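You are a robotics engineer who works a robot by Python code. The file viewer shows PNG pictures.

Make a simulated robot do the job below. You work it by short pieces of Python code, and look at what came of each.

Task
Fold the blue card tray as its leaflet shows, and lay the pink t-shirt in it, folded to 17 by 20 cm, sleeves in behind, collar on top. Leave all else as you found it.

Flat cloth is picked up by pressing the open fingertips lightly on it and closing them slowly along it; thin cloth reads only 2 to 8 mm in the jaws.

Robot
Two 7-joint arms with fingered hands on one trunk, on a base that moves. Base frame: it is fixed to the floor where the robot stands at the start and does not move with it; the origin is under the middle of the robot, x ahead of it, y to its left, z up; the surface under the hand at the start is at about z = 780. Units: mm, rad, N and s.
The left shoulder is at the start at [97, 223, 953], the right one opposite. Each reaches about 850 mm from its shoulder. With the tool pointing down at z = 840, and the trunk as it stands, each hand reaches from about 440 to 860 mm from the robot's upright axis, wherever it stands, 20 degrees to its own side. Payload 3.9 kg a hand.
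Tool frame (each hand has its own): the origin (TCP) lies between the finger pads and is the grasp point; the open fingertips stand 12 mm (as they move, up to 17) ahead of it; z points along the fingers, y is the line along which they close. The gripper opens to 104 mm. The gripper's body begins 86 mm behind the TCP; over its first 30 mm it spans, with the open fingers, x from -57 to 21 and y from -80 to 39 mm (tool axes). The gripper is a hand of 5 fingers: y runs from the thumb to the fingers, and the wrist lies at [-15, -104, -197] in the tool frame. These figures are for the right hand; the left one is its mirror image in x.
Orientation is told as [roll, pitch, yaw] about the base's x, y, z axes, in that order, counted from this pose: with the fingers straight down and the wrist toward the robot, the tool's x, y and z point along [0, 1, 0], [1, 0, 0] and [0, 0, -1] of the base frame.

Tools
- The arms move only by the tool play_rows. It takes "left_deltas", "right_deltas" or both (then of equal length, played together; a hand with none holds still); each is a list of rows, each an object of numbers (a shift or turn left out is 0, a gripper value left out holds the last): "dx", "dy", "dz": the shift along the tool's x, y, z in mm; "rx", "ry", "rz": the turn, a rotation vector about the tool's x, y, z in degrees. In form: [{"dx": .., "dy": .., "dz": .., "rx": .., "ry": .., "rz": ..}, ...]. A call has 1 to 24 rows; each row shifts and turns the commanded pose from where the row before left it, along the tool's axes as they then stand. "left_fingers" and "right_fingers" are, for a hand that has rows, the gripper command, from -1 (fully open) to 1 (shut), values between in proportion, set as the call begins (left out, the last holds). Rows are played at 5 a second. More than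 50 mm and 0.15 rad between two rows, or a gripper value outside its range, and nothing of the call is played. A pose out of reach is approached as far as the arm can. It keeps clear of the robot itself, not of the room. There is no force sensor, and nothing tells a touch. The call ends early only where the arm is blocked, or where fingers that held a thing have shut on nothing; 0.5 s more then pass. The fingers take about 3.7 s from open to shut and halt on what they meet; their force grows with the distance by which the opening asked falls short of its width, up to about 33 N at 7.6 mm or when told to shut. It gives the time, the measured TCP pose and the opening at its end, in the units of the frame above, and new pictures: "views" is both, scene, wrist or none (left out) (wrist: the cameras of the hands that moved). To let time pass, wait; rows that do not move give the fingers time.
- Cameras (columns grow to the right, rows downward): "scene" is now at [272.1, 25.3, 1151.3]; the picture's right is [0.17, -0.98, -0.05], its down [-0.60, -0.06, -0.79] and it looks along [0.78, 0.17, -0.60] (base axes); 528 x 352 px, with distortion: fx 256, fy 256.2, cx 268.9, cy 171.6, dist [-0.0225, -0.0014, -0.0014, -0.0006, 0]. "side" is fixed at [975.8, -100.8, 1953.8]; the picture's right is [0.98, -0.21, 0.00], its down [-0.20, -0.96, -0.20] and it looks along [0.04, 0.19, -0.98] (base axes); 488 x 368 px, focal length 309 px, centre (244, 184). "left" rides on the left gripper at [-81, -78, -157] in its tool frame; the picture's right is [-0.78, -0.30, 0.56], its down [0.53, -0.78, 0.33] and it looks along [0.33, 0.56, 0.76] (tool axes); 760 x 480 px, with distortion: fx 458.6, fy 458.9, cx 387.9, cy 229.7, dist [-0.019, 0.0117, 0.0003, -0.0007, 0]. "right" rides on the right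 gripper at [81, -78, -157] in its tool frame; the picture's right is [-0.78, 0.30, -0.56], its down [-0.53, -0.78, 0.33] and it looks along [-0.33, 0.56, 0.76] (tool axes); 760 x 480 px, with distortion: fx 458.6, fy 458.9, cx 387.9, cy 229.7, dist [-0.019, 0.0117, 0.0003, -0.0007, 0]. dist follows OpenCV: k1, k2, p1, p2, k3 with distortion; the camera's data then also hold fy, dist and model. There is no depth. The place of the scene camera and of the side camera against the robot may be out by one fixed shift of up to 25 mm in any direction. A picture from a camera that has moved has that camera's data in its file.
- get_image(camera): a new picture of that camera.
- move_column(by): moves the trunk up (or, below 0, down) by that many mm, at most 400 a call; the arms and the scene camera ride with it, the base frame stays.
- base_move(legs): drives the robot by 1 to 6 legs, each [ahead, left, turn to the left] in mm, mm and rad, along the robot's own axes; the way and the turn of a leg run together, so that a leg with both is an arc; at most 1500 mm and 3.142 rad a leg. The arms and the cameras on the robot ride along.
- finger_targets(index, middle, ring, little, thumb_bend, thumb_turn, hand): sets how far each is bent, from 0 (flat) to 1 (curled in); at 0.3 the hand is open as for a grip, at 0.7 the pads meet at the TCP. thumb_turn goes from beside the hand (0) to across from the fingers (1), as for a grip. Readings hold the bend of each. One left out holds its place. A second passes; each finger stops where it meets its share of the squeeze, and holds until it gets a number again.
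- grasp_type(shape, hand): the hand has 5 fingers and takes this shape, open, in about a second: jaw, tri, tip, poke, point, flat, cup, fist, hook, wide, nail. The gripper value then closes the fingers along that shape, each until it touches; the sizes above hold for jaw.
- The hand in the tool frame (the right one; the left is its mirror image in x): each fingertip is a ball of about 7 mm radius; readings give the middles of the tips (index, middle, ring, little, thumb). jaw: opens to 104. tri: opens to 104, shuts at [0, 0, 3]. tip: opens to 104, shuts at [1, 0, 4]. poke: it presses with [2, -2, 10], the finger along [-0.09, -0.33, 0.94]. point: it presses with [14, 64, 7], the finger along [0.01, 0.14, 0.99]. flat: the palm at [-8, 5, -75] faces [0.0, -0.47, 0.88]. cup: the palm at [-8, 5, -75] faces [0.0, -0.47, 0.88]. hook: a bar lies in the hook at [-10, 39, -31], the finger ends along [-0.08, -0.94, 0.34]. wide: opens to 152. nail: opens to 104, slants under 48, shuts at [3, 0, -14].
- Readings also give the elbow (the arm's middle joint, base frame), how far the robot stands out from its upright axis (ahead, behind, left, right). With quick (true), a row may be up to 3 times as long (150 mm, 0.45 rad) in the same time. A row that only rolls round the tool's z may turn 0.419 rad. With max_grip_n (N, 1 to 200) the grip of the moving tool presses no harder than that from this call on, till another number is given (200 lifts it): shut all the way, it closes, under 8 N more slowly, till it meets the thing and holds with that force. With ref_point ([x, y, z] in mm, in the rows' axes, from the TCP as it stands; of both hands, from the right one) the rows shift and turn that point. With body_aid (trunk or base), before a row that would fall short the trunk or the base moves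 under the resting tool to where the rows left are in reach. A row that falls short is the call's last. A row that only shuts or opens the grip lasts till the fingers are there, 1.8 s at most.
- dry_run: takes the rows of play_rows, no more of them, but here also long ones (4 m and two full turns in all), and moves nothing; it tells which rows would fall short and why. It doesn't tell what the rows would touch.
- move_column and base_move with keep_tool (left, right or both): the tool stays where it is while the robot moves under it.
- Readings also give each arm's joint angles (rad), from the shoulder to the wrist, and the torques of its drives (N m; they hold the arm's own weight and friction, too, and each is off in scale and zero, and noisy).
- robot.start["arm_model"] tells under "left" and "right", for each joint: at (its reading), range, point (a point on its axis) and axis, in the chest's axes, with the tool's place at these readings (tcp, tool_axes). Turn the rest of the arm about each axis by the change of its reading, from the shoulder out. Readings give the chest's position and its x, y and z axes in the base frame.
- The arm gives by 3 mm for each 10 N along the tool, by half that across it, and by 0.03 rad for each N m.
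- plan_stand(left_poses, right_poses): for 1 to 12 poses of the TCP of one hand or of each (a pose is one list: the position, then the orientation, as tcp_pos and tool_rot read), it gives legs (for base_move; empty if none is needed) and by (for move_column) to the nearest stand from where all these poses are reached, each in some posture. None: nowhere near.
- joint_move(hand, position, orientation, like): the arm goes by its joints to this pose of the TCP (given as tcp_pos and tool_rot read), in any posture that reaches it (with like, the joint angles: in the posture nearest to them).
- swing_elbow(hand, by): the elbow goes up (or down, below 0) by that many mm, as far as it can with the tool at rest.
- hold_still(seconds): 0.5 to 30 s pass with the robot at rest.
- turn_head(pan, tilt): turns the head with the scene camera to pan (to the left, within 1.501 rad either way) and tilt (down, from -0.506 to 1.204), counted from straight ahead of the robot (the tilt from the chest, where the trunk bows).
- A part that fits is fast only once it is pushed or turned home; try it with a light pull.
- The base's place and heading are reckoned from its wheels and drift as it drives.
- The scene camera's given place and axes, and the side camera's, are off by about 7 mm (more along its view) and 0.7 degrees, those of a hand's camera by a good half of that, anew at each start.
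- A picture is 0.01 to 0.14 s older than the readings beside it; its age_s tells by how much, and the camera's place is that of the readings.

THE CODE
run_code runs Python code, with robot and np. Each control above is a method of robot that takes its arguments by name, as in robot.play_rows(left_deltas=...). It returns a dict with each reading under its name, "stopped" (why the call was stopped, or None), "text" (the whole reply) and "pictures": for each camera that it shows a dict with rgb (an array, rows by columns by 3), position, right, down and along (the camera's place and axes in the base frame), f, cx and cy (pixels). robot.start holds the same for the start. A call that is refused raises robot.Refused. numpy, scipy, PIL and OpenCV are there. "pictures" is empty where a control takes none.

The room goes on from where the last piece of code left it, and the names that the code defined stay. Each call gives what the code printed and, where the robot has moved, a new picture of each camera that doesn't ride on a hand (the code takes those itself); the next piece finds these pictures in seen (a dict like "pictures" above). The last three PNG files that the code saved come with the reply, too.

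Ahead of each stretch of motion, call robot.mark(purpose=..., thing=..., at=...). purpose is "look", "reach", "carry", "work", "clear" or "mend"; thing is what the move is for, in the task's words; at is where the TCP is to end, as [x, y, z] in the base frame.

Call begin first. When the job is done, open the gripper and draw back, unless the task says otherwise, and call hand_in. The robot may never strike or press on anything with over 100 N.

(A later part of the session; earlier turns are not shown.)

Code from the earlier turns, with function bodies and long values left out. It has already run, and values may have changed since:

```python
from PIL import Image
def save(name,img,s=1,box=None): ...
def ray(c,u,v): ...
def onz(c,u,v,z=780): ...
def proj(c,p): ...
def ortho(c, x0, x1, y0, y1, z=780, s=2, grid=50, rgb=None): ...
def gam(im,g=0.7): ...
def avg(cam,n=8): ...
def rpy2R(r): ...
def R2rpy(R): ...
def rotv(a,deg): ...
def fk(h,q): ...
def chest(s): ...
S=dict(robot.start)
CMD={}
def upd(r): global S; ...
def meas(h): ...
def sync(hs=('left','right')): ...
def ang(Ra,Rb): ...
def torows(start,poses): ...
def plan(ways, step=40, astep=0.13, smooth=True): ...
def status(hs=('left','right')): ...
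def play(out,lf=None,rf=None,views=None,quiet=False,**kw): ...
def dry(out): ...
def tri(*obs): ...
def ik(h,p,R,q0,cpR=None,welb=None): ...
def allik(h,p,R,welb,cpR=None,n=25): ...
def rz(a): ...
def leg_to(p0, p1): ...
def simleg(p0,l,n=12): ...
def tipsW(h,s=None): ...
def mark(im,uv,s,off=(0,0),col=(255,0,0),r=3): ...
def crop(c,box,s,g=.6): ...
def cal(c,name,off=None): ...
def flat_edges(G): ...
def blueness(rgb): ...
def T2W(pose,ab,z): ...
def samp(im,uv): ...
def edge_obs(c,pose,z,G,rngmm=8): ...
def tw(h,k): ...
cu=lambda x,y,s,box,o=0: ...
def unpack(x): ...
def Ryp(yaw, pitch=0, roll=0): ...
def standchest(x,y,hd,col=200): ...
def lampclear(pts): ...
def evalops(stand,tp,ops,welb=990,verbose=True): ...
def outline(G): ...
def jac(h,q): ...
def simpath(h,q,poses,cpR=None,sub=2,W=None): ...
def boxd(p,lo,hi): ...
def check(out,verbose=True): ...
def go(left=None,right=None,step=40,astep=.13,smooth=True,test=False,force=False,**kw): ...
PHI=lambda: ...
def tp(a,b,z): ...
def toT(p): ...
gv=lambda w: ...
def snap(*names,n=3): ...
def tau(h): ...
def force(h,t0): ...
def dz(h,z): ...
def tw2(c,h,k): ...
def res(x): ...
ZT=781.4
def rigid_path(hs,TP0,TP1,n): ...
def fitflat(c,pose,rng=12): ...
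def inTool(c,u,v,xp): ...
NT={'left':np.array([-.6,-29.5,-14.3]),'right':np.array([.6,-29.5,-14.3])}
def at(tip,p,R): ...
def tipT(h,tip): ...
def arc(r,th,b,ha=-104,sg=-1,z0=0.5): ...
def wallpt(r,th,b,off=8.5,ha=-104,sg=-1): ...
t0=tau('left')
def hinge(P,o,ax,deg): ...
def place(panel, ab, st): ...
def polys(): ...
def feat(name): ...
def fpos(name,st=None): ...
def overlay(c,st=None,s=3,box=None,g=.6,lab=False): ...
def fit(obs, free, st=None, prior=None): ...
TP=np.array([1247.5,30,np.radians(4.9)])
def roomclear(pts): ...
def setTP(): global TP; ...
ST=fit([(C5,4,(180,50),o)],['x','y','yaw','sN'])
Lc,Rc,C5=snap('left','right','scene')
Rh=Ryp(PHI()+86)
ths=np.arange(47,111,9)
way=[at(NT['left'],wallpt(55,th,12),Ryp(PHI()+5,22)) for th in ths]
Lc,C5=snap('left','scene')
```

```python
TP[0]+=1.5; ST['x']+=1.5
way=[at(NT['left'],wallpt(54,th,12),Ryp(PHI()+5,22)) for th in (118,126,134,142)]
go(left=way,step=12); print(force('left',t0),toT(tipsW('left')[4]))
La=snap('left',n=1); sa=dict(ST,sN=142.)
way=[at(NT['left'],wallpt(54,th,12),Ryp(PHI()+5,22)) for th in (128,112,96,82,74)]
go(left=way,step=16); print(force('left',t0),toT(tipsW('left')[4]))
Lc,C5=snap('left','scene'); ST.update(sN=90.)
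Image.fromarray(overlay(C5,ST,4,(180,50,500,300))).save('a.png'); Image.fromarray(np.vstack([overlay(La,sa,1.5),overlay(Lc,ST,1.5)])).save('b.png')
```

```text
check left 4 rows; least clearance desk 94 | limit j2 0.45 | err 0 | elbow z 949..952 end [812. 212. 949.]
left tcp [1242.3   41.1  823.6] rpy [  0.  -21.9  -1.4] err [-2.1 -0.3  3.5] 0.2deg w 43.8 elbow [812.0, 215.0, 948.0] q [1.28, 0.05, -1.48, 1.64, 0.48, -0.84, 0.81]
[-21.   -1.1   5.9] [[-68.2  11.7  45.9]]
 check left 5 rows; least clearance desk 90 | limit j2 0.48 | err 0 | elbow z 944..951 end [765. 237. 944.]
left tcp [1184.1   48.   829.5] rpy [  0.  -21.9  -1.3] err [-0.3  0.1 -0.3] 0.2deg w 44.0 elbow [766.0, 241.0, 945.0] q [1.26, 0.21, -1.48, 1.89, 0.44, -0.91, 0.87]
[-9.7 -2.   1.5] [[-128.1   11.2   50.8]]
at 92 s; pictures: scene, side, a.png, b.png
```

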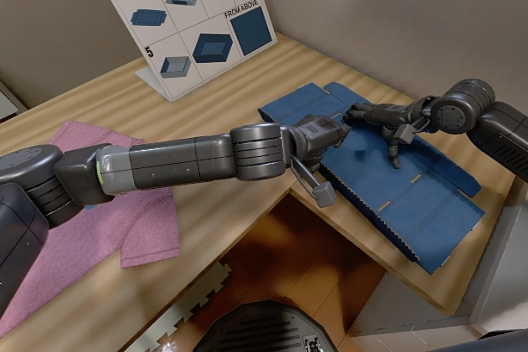

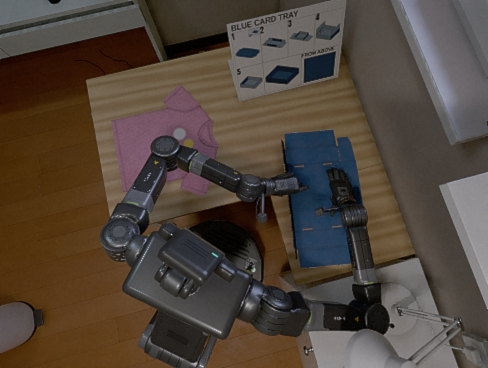

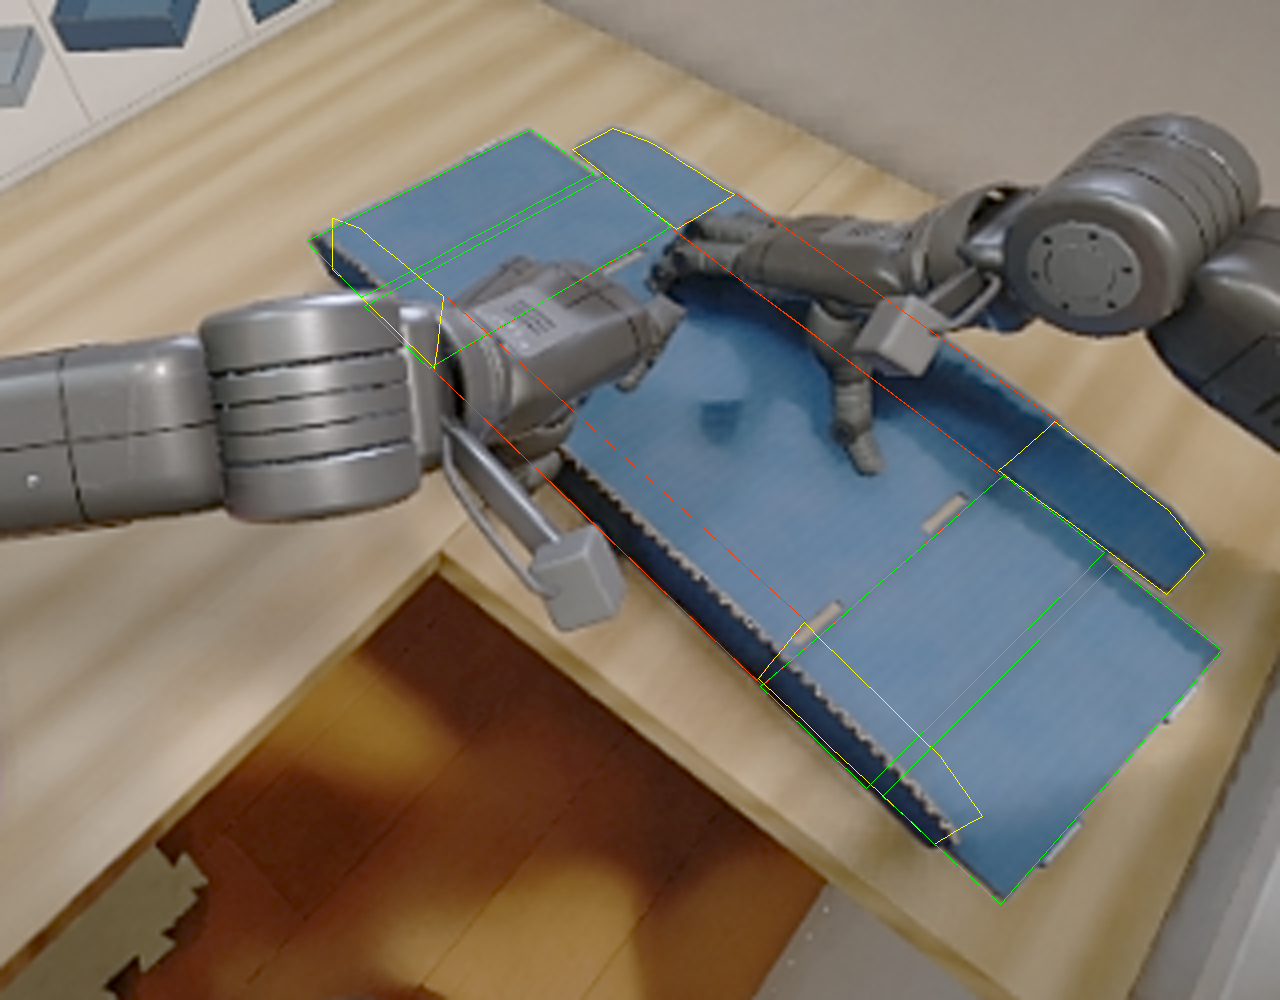

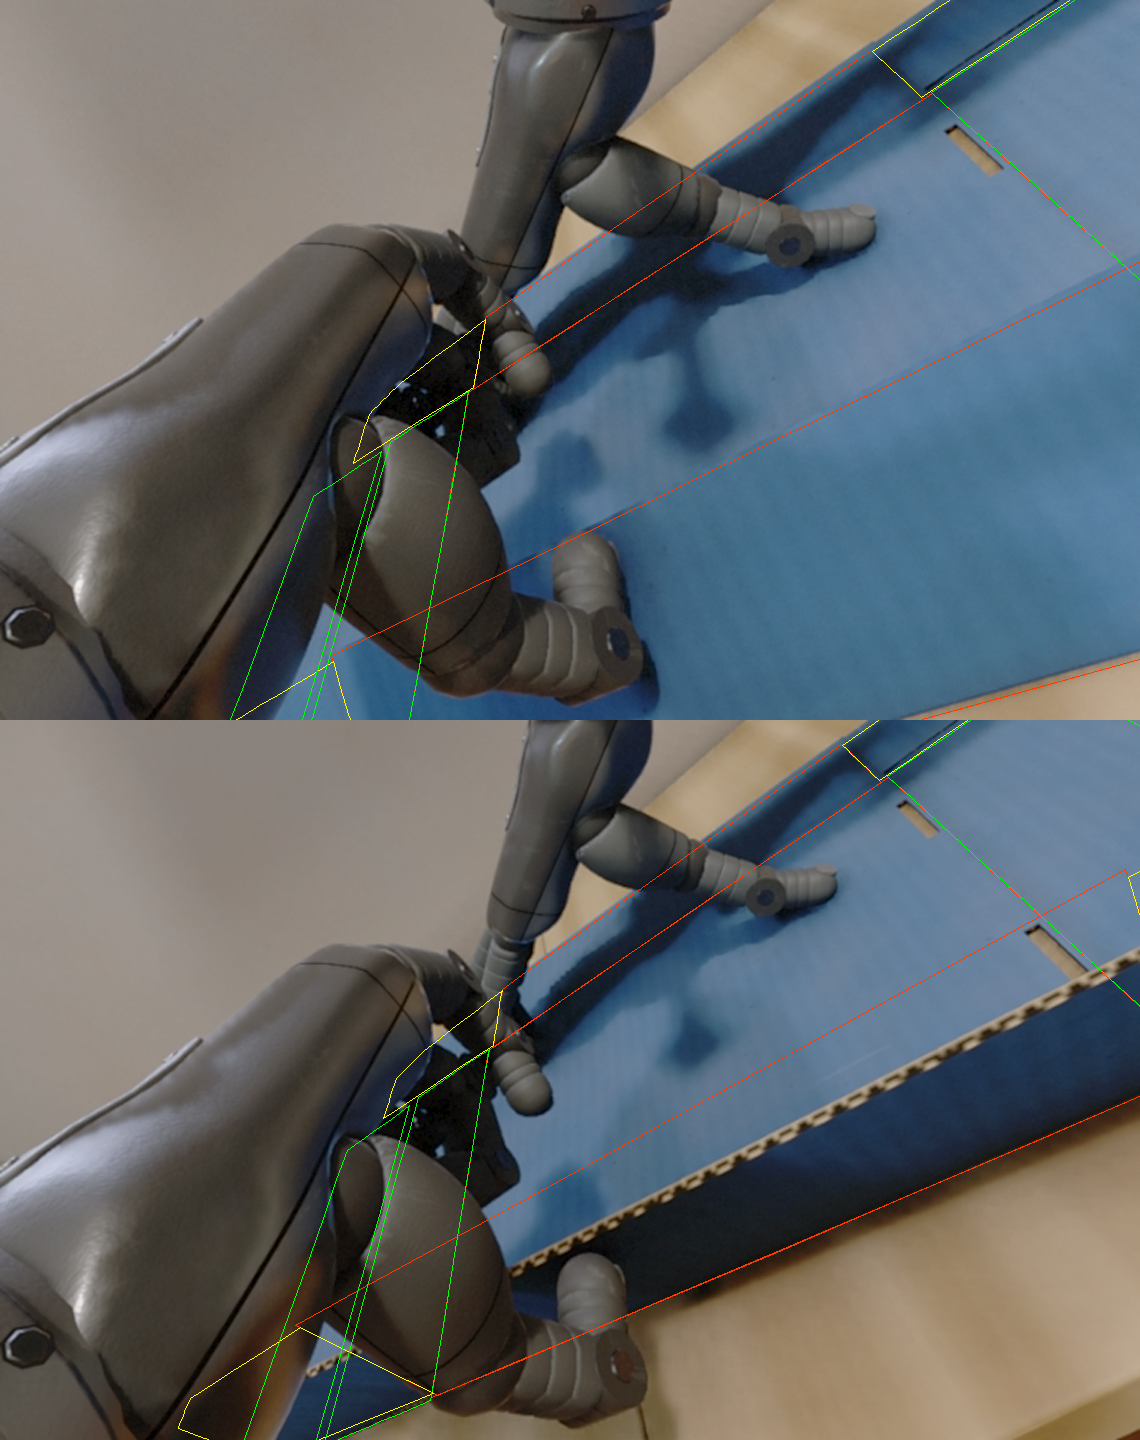

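```python
def edgeangle(c,key,panel,i,j,pts,s=1.5,box=(0,0),st=None,rng=(-10,181)):
    st=dict(st or ST); pg=polys()[panel]; U=np.array(pts)/s+box-.5; best=[]
    for a in np.arange(*rng,.5):
        st[key]=a; W=place(panel,pg[[i,j]],st); uv,z=proj(c,np.linspace(W[0],W[1],200)); uv=uv[z>10]
        if len(uv): best.append((np.linalg.norm(U[:,None]-uv[None],axis=2).min(1).mean(),a))
    best.sort(); return best[0][1],round(best[0][0],1)
print(edgeangle(Lc,'sN','sN',1,2,[(800,411),(1000,309)],rng=(40,120)), edgeangle(La,'sN','sN',1,2,[(700,477),(1000,327)],rng=(120,180)))
print(edgeangle(C5,'sN','sN',1,2,[(640,528),(780,650)],4,(180,50),rng=(40,120)))
```

```text
(np.float64(72.5), np.float64(1.5)) (np.float64(136.0), np.float64(1.1))
(np.float64(71.0), np.float64(1.2))
at 92 s; pictures: none, as the robot has not moved
```

```python
Rl=Ryp(PHI()+5,22)
way=[at(NT['left'],wallpt(54 if th<140 else 52,th,12),Rl) for th in (88,102,116,130,142,152,161,169,174)]
robot.mark(purpose='work',thing='blue card tray',at=way[-1][0].tolist())
go(left=way,step=16); print(force('left',t0),toT(tipsW('left')[4]))
La=snap('left',n=1); sa=dict(ST,sN=166.)
way=[at(NT['left'],wallpt(53,th,12),Rl) for th in (158,140,122,104,88,78)]
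go(left=way,step=19); print(force('left',t0),toT(tipsW('left')[4]))
Lc,C5=snap('left','scene'); ST.update(sN=88.)
Image.fromarray(np.vstack([overlay(La,sa,1.5),overlay(Lc,ST,1.5)])).save('b.png')
```

```text
check left 9 rows; least clearance desk 77 | limit j2 0.42 | err 0 | elbow z 937..953 end [820. 200. 937.]
left tcp [1251.4   38.1  812.6] rpy [  0.3 -21.9  -1.6] err [-6.5 -1.8 18.5] 0.4deg w 42.8 elbow [821.0, 207.0, 946.0] q [1.27, 0.01, -1.5, 1.57, 0.47, -0.8, 0.81]
[-46.1  -1.8  32.5] [[-57.7  10.8  36.6]]
 check left 6 rows; least clearance desk 87 | limit j2 0.42 | err 0 | elbow z 945..953 end [767. 235. 948.]
left tcp [1187.5   46.9  830.6] rpy [  0.1 -22.   -1.3] err [-0.6 -0.6  0.3] 0.1deg w 43.8 elbow [769.0, 240.0, 946.0] q [1.26, 0.2, -1.48, 1.87, 0.44, -0.91, 0.87]
[-10.2  -1.8   1.5] [[-124.4   11.4   51.8]]
at 96 s; pictures: scene, side, b.png
```

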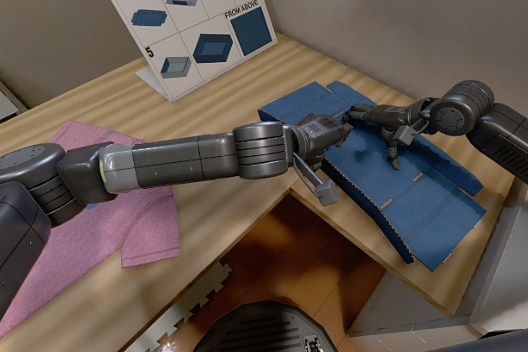

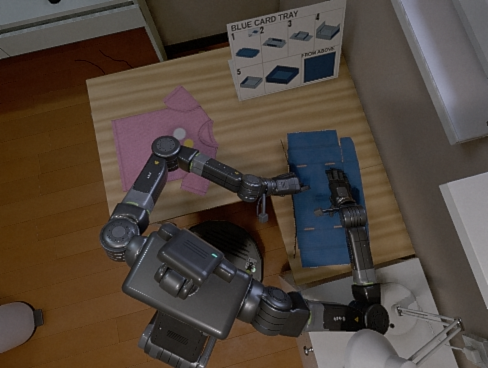

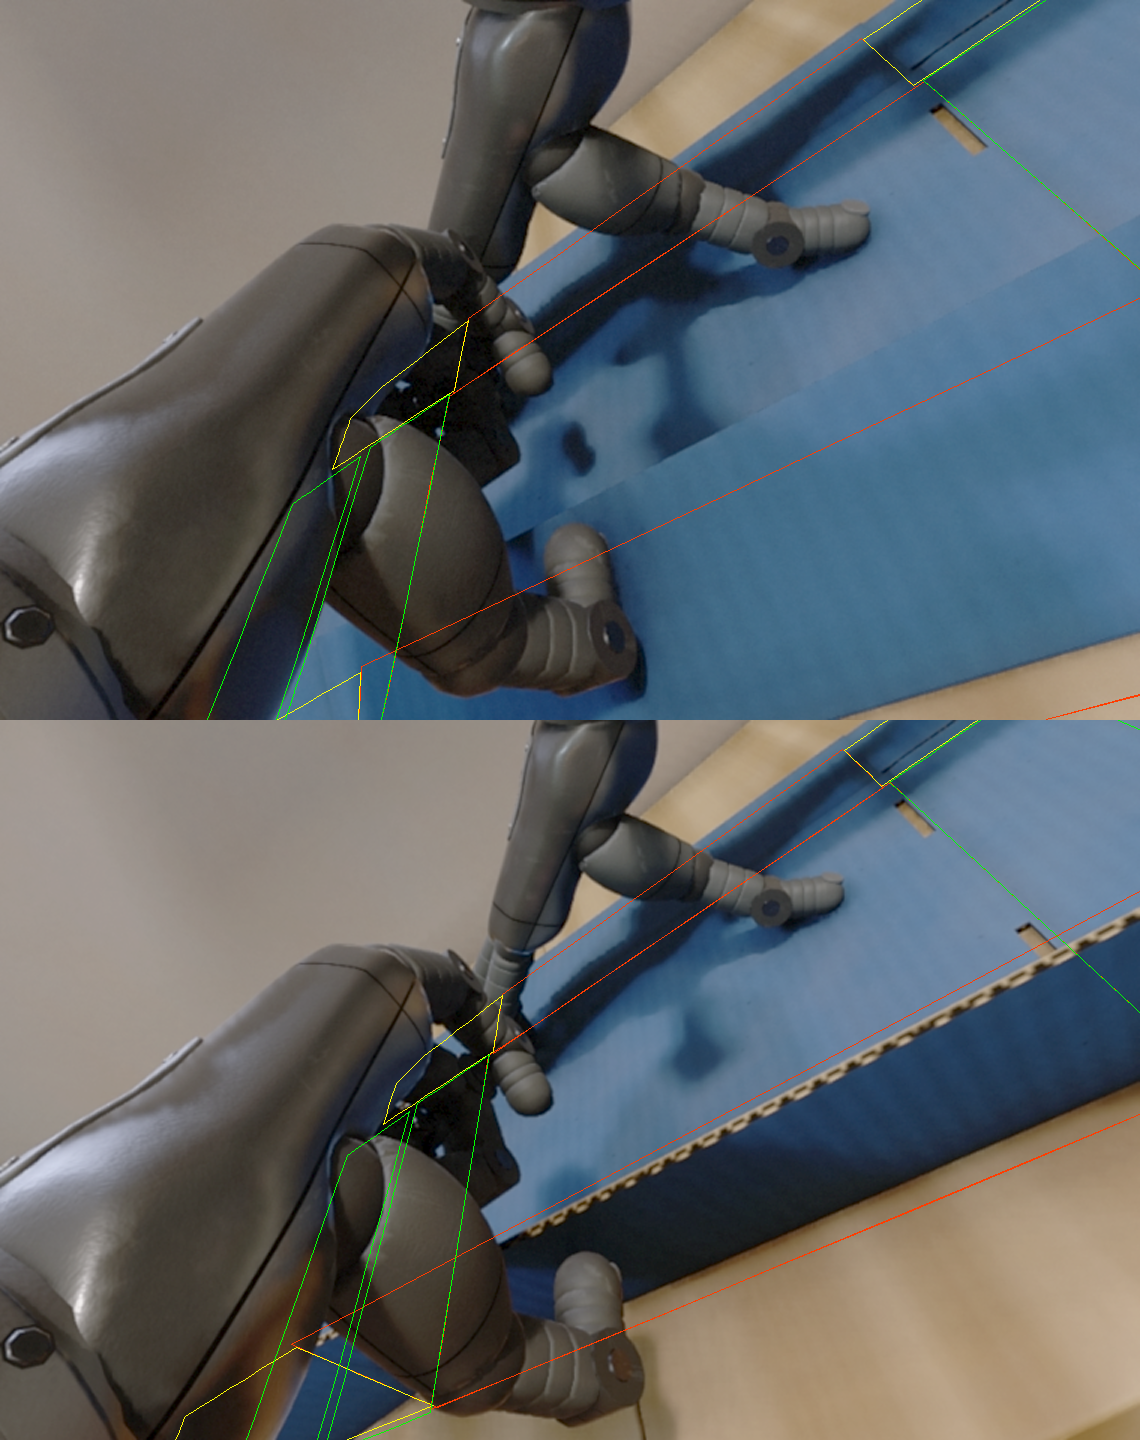

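```python
Rc,S5=snap('right','side')
Image.fromarray(crop(C5,(230,60,510,290),5)).save('a.png'); Image.fromarray(overlay(Rc,ST,1.5)).save('b.png'); Image.fromarray(crop(S5,(250,110,400,290),6,.5)).save('c.png'); status()
```

```text
left tcp [1187.5   46.9  830.6] rpy [  0.1 -22.   -1.3] err [-0.6 -0.6  0.3] 0.1deg w 43.8 elbow [769.0, 240.0, 946.0] q [1.26, 0.2, -1.48, 1.87, 0.44, -0.91, 0.87]
right tcp [1323.1   23.3  774.5] rpy [ 0.1 -1.3 79.8] err [-0.4  1.2  7.1] 1.3deg w 151.8 elbow [1287.0, -387.0, 957.0] q [0.59, 1.14, -0.58, 1.94, 1.08, -0.98, 0.16]
at 96 s; pictures: a.png, b.png, c.png
```

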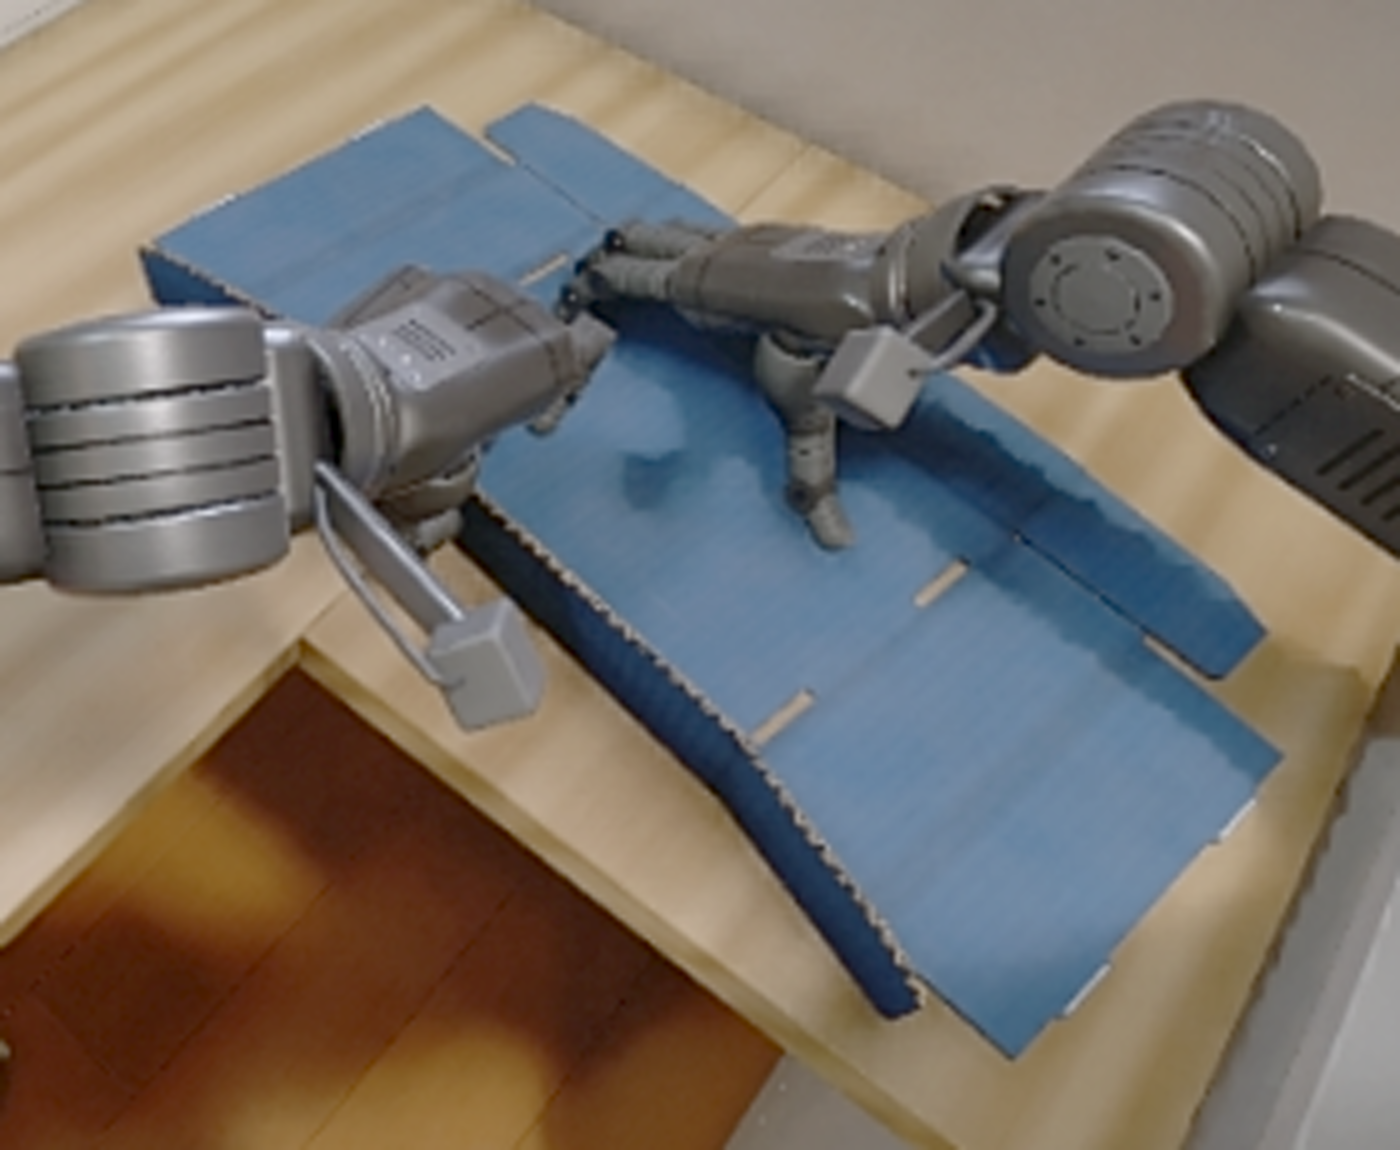

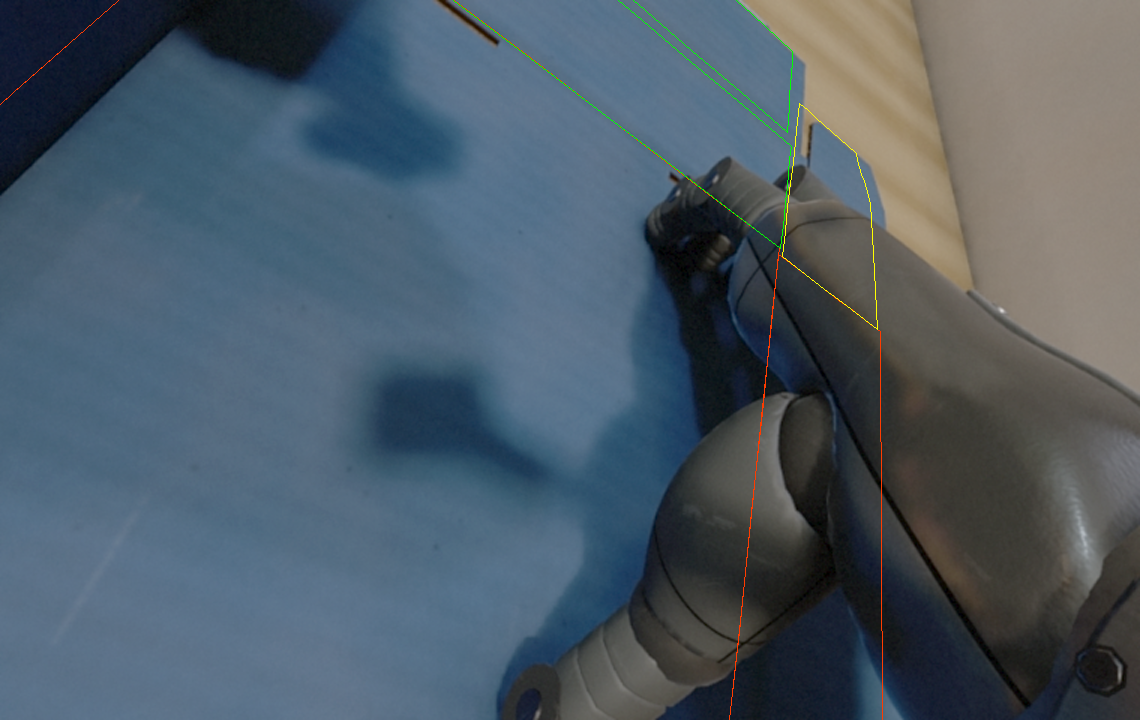

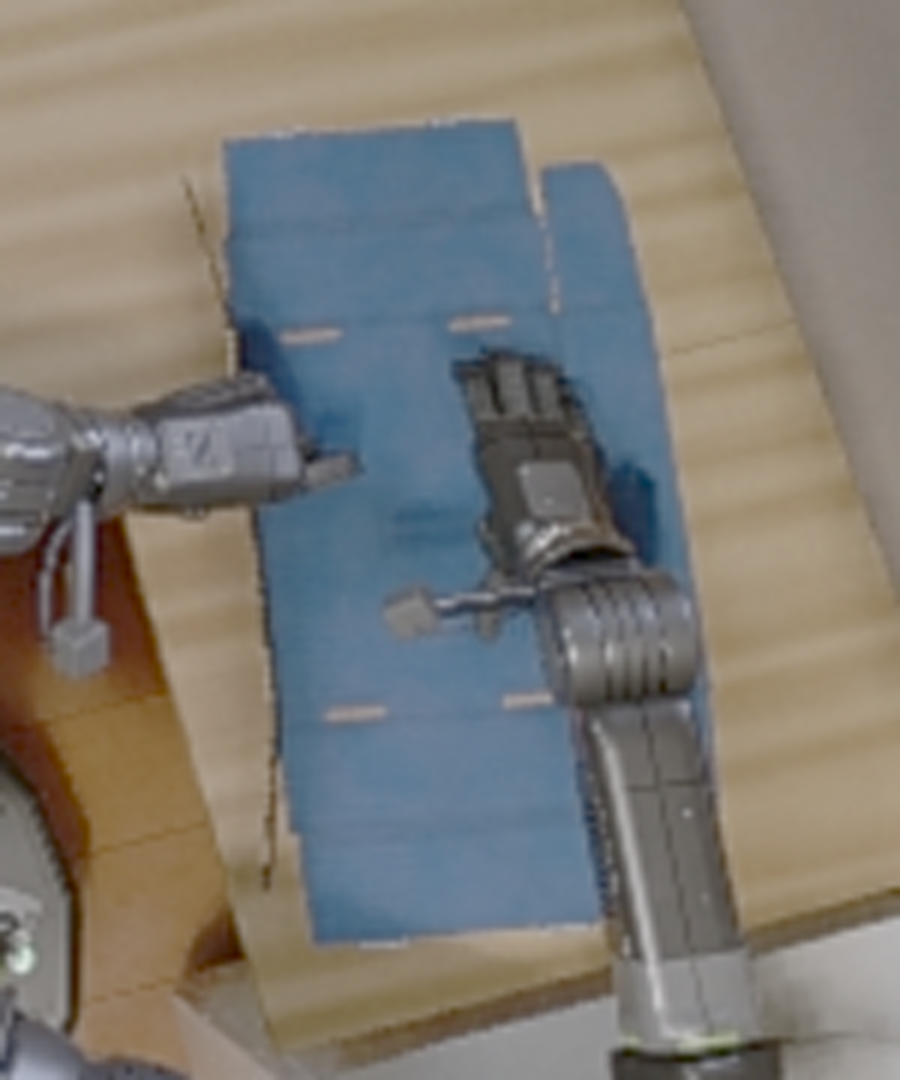

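```python
o={'iL1':(428,106),'eFL3':(532,102),'eFL4':(486,131),'slotFL':(541,270),'slotFR':(941,583),'slotNR':(782,717),'iR1':(1282,756),'iR2':(1013,1057),'eFR3':(1268,632),'eFR4':(1217,678),'eNR3':(922,1005),'eNR4':(892,1019),'eNL3':(141,251),'sN2':(757,753),'sN3':(720,797)}
o2={'iL2':(223,142),'iL1':(514,120),'slotNL':(311,336),'slotFL':(480,323),'slotNR':(356,713),'eNL3':(184,177),'eNR3':(266,888),'iR2':(315,943)}
ST=fit([(C5,5,(230,60),o),(S5,6,(250,110),o2)],['x','y','yaw','sN','eNL','eNR']); setTP()
print(edgeangle(Lc,'sN','sN',1,2,[(800,368),(1000,264)],rng=(40,120)),edgeangle(La,'sN','sN',1,2,[(700,441),(1000,290)],rng=(110,180)))
print(toT(tipsW('left')[4]))
Image.fromarray(overlay(C5,ST,5,(230,60,510,290))).save('a.png')
```

```text
{'x': 1286.6, 'y': 21.0, 'yaw': -6.4, 'sN': 74.6, 'eNL': -9.4, 'eNR': -10.2} rms px 0.88
(np.float64(77.0), np.float64(0.3)) (np.float64(123.5), np.float64(1.1))
[[-134.3   11.2   51.8]]
at 96 s; pictures: a.png
```

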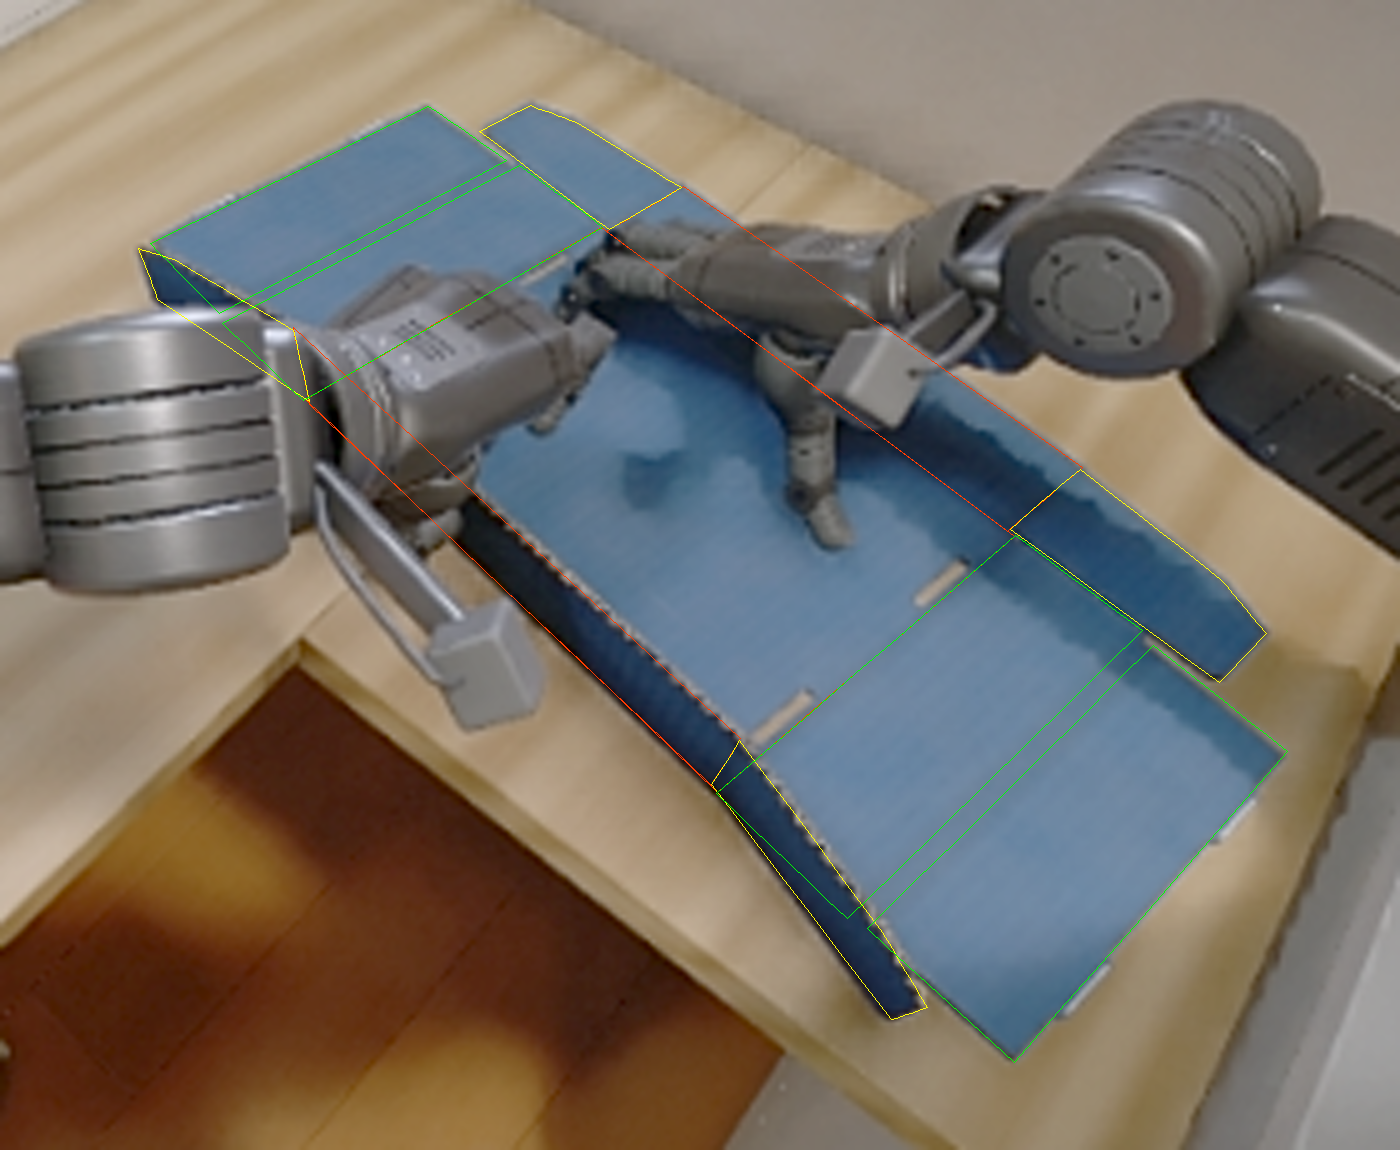

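```python
ST.update(sN=76.)
robot.mark(purpose='reach',thing='blue card tray',at=tp(-113.7,0,39).tolist())
upd(robot.grasp_type(shape='jaw',hand='left'))
Rg=Ryp(PHI(),14)
L=[(tp(-108,6,45),Ryp(PHI()+2,18)),(tp(-114.5,0,39),Rg)]
Rr=[(CMD['right'][0]+[3,5,45],None),([1400,130,900],Ryp(55,-8))]
go(left=L,right=Rr,step=[25,25],lf=gv(24),rf=gv(100))
upd(robot.grasp_type(shape='nail',hand='right'))
go(left=[(None,None)],lf=1,max_grip_n=18)
print(S['left_fingertips'],toT(tipsW('left')))
Lc,C5=snap('left','scene'); Image.fromarray(overlay(Lc,ST,1.5)).save('a.png')
```

```text
check left 9 rows; least clearance desk 100 | limit j2 0.59 | err 0 | elbow z 954..973 end [781. 242. 973.]
 check right 9 rows; least clearance pole 63 | limit j6 0.44 | err 0 | elbow z 957..983 end [1306. -209.  983.]
left tcp [1172.6   34.2  819.9] rpy [  0.1 -14.2  -6.2] err [-0.2  0.4 -0.5] 0.3deg w 23.8 elbow [780.0, 244.0, 969.0] q [1.34, 0.18, -1.52, 1.86, 0.65, -0.94, 0.76]
right tcp [1400.1  130.   899.8] rpy [ 0.1  8.1 55.1] err [ 0.1  0.  -0.2] 0.2deg w 146.2 elbow [1305.0, -209.0, 983.0] q [1.25, 0.72, -0.7, 1.43, 0.9, -1.58, 0.4]
 check left 1 rows; least clearance desk 116 | limit j2 0.59 | err 0 | elbow z 970..970 end [782. 244. 970.]
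left tcp [1172.6   33.8  819.9] rpy [  0.2 -14.2  -6.4] err [-0.2 -0.  -0.5] 0.3deg w 0.0 elbow [780.0, 244.0, 969.0] q [1.34, 0.18, -1.52, 1.86, 0.65, -0.94, 0.76]
[[-5.9, 3.8, 5.4], [10.6, 3.8, 3.6], [26.9, 3.0, 1.1], [44.0, 2.2, -12.9], [-1.9, -8.2, 2.9]] [[-109.6   -5.9   34.2]
 [-110.1   10.6   36. ]
 [-111.5   26.9   38.3]
 [-115.7   43.9   51.7]
 [-121.9   -1.9   33.7]]
at 104 s; pictures: scene, side, a.png
```

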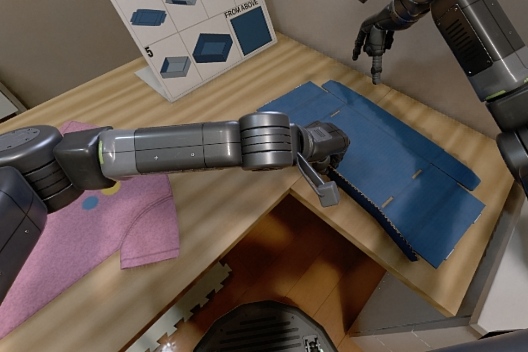

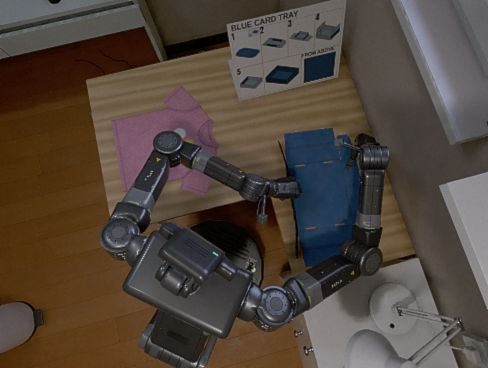

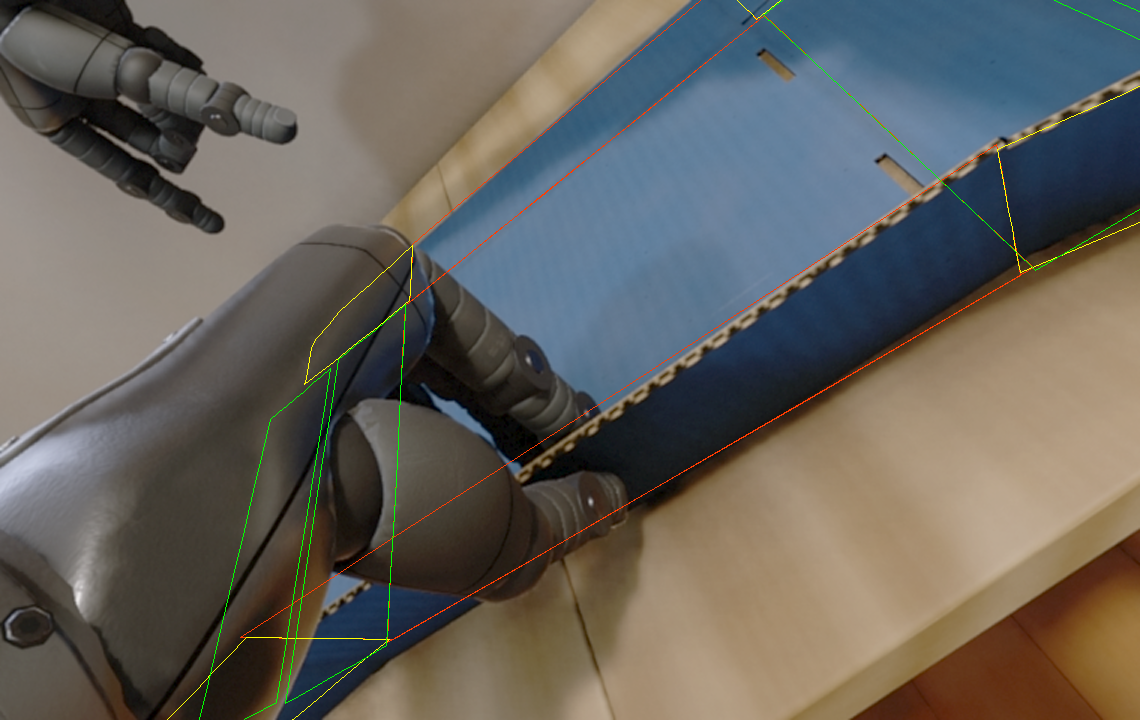

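```python
TP0=TP.copy(); TP1=np.array([1228,158,np.radians(42)])
p0=CMD['left'][0]; p1=T2W(TP1,[-114.5,0],ZT+39)[0]
L=[(p0+[0,0,14],Ryp(np.degrees(TP0[2]),20)),((p0+p1)/2+[0,0,18],Ryp(18,23)),(p1+[0,0,8],Ryp(42,23))]
robot.mark(purpose='carry',thing='blue card tray',at=p1.tolist())
go(left=L,test=True)
go(left=L,right=[(None,None),([1405,170,895],Ryp(50,-14)),([1405,200,885],Ryp(48,-18))],step=[8,15,15],astep=.07,rf=gv(44))
Lc,C5,S5=snap('left','scene','side'); ST.update(x=1228.,y=158.,yaw=42.,z=20.,tb=-5.)
Image.fromarray(overlay(C5,ST,4,(130,20,450,270))).save('a.png'); Image.fromarray(overlay(Lc,ST,1.5)).save('b.png')
```

```text
check left 9 rows; least clearance desk 41 | limit j6 0.28 | err 0 | elbow z 895..960 end [799. 187. 895.]
dry: every row is in reach
left fingertips at the last pose, as now bent (base frame): [[1151.0, 80.0, 825.0], [1139.0, 92.0, 827.0], [1126.0, 103.0, 829.0], [1112.0, 111.0, 840.0], [1139.0, 76.0, 822.0]]
 check left 15 rows; least clearance desk 40 | limit j6 0.28 | err 0 | elbow z 895..966 end [799. 187. 895.]
 check right 15 rows; least clearance lamp 94 | limit j6 0.40 | err 0 | elbow z 982..1023 end [1271. -105. 1023.]
left tcp [1141.9   81.2  828.1] rpy [  0.1 -23.   41.9] err [-1.  -0.2 -0.3] 0.1deg w 0.0 elbow [798.0, 187.0, 893.0] q [1.08, 0.04, -1.47, 1.98, -0.06, -1.74, 1.33]
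right tcp [1405.5  200.2  885.7] rpy [ 0.5 17.9 48.4] err [0.5 0.2 0.7] 0.6deg w 43.0 elbow [1270.0, -106.0, 1022.0] q [1.46, 0.41, -0.79, 0.86, 0.82, -1.58, 0.34]
at 108 s; pictures: scene, side, a.png, b.png
```

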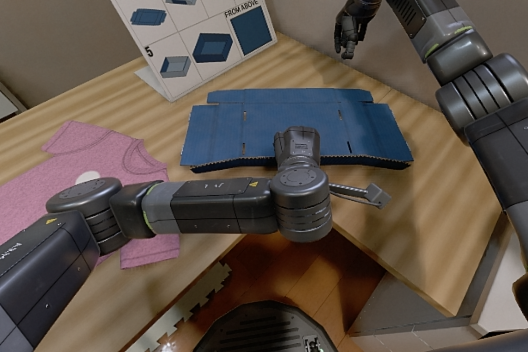

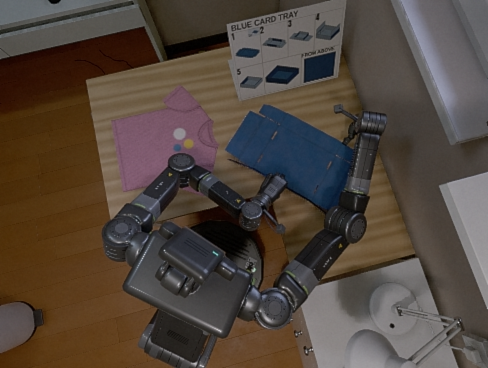

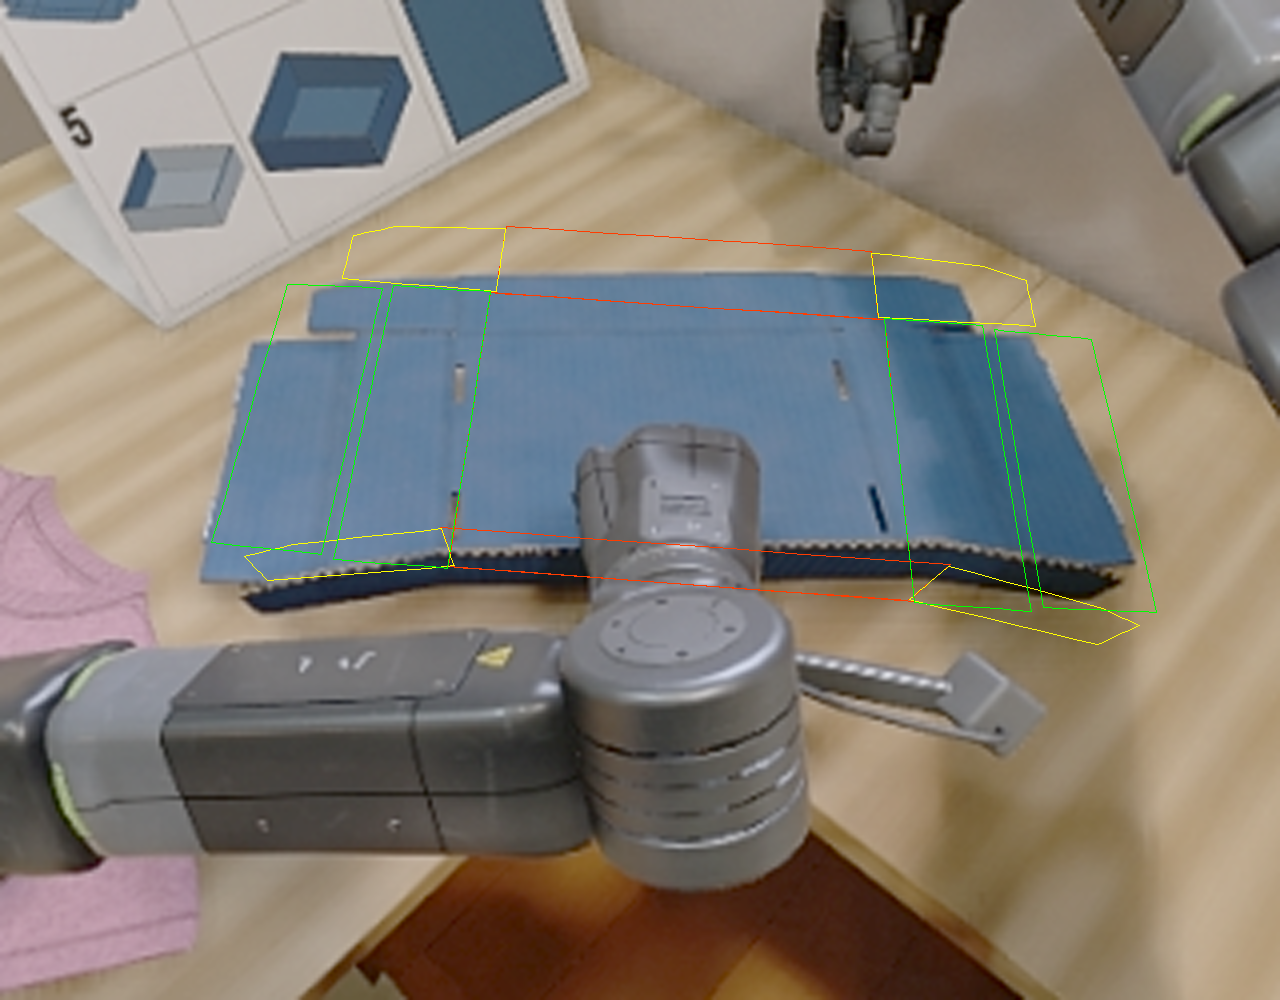

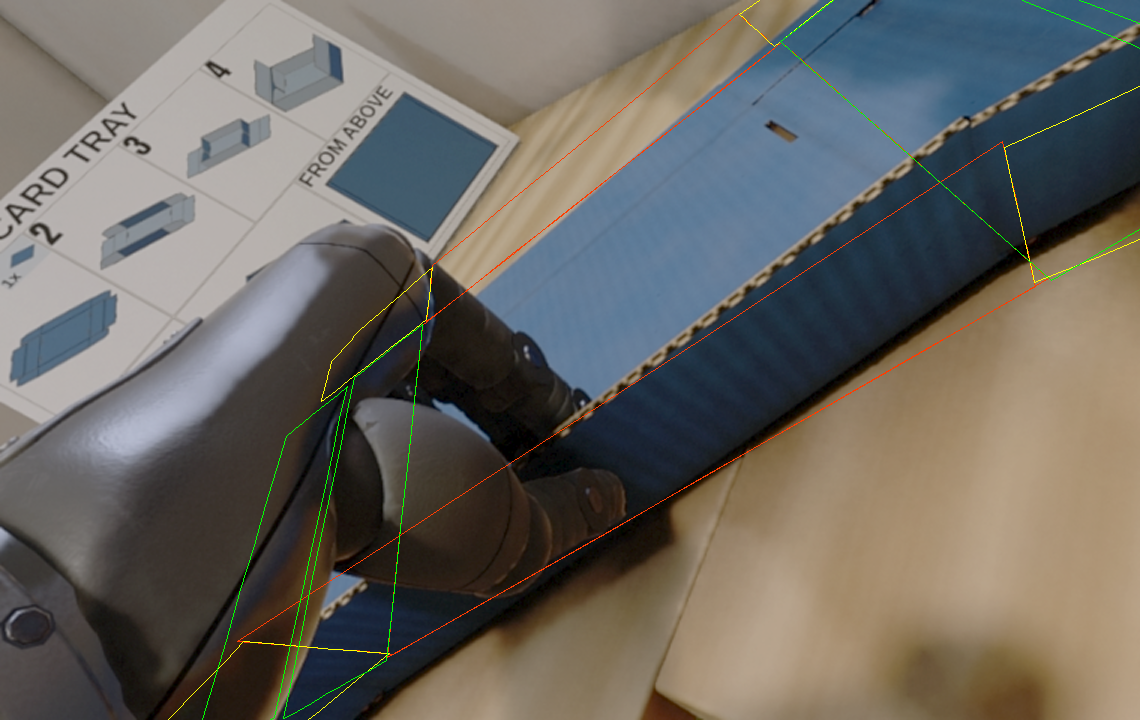

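```python
o={'iL1':(252,343),'iL2':(201,581),'eFL3':(313,291),'eFL4':(308,329),'slotFL':(459,383),'slotFR':(841,380),'slotNR':(878,508),'iR1':(1030,338),'iR2':(1134,562),'eFR3':(961,288),'eFR4':(972,321),'eNL3':(241,590),'eNL4':(262,612),'eNR3':(1124,572),'eNR4':(1089,596)}
o2={'slotFR':(781,131),'sN2':(969,121)}
ST=fit([(C5,4,(130,20),o),(Lc,1.5,(0,0),o2)],['x','y','z','yaw','ta','tb','sN','sF']); setTP()
print(toT([fpos(n) for n in('sN0','sN1','sN2','sN3','sF0','sF1','sF2','iL1','iR1')]),toT(tipsW('left')[[0,1,4]]))
Image.fromarray(overlay(C5,ST,4,(130,20,450,270))).save('a.png')
```

```text
{'x': 1223.0, 'y': 170.2, 'z': 6.4, 'yaw': 48.3, 'ta': -0.2, 'tb': 2.1, 'sN': 65.7, 'sF': 1.3} rms px 0.66
[[-103.9  123.1    9.6]
 [-127.8  123.3   68. ]
 [-127.7 -122.9   68.9]
 [-103.9 -123.1   10.6]
 [ 103.9  123.1    2.1]
 [ 166.9  123.1    1.3]
 [ 166.9 -123.1    2.2]
 [  99.9  258.4    1.7]
 [ 100.  -258.4    3.8]] [[-114.7   -4.5   43.6]
 [-112.2   12.7   45.3]
 [-126.2    1.8   41.1]]
at 108 s; pictures: a.png
```

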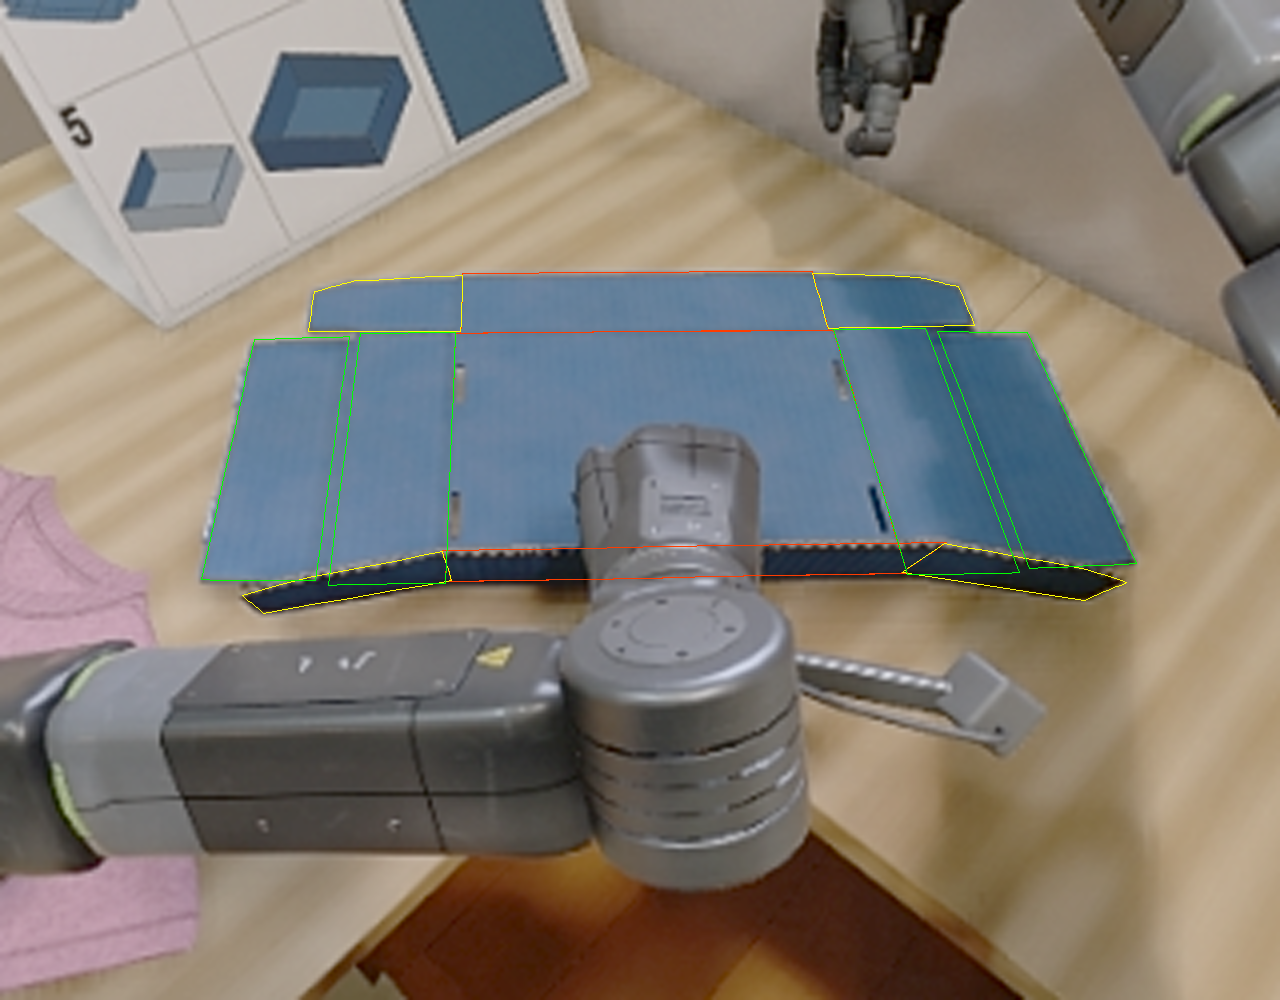

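```python
r=upd(robot.swing_elbow(hand='left',by=45)); status(['left']); 
pL=CMD['left'][0]+[2,-6,0]
L=[(pL,Ryp(37,31))]
robot.mark(purpose='carry',thing='blue card tray',at=pL.tolist())
go(left=L,astep=.05)
Lc,C5,Rc=snap('left','scene','right'); ST.update(yaw=43.3,z=16.,tb=-3.,sF=0.,sN=64.); ST['x'],ST['y']=pL[:2]+120*np.array([np.cos(.756),np.sin(.756)])
Image.fromarray(overlay(C5,ST,4,(130,20,450,270))).save('a.png'); Image.fromarray(overlay(Rc,ST,1.5)).save('b.png')
```

```text
left tcp [1141.9   81.2  827.6] rpy [  0.2 -23.   41.9] err [-1.  -0.2 -0.8] 0.2deg w 0.0 elbow [811.0, 209.0, 935.0] q [1.24, 0.04, -1.59, 1.98, 0.07, -1.74, 1.5]
 check left 4 rows; least clearance desk 77 | limit j6 0.30 | err 0 | elbow z 934..935 end [802. 215. 934.]
left tcp [1143.8   74.4  828.2] rpy [ -0.1 -30.9  37.2] err [-1.1 -1.  -0.2] 0.2deg w 0.0 elbow [801.0, 214.0, 932.0] q [1.24, 0.08, -1.68, 2.02, -0.1, -1.66, 1.53]
at 110 s; pictures: scene, side, a.png, b.png
```

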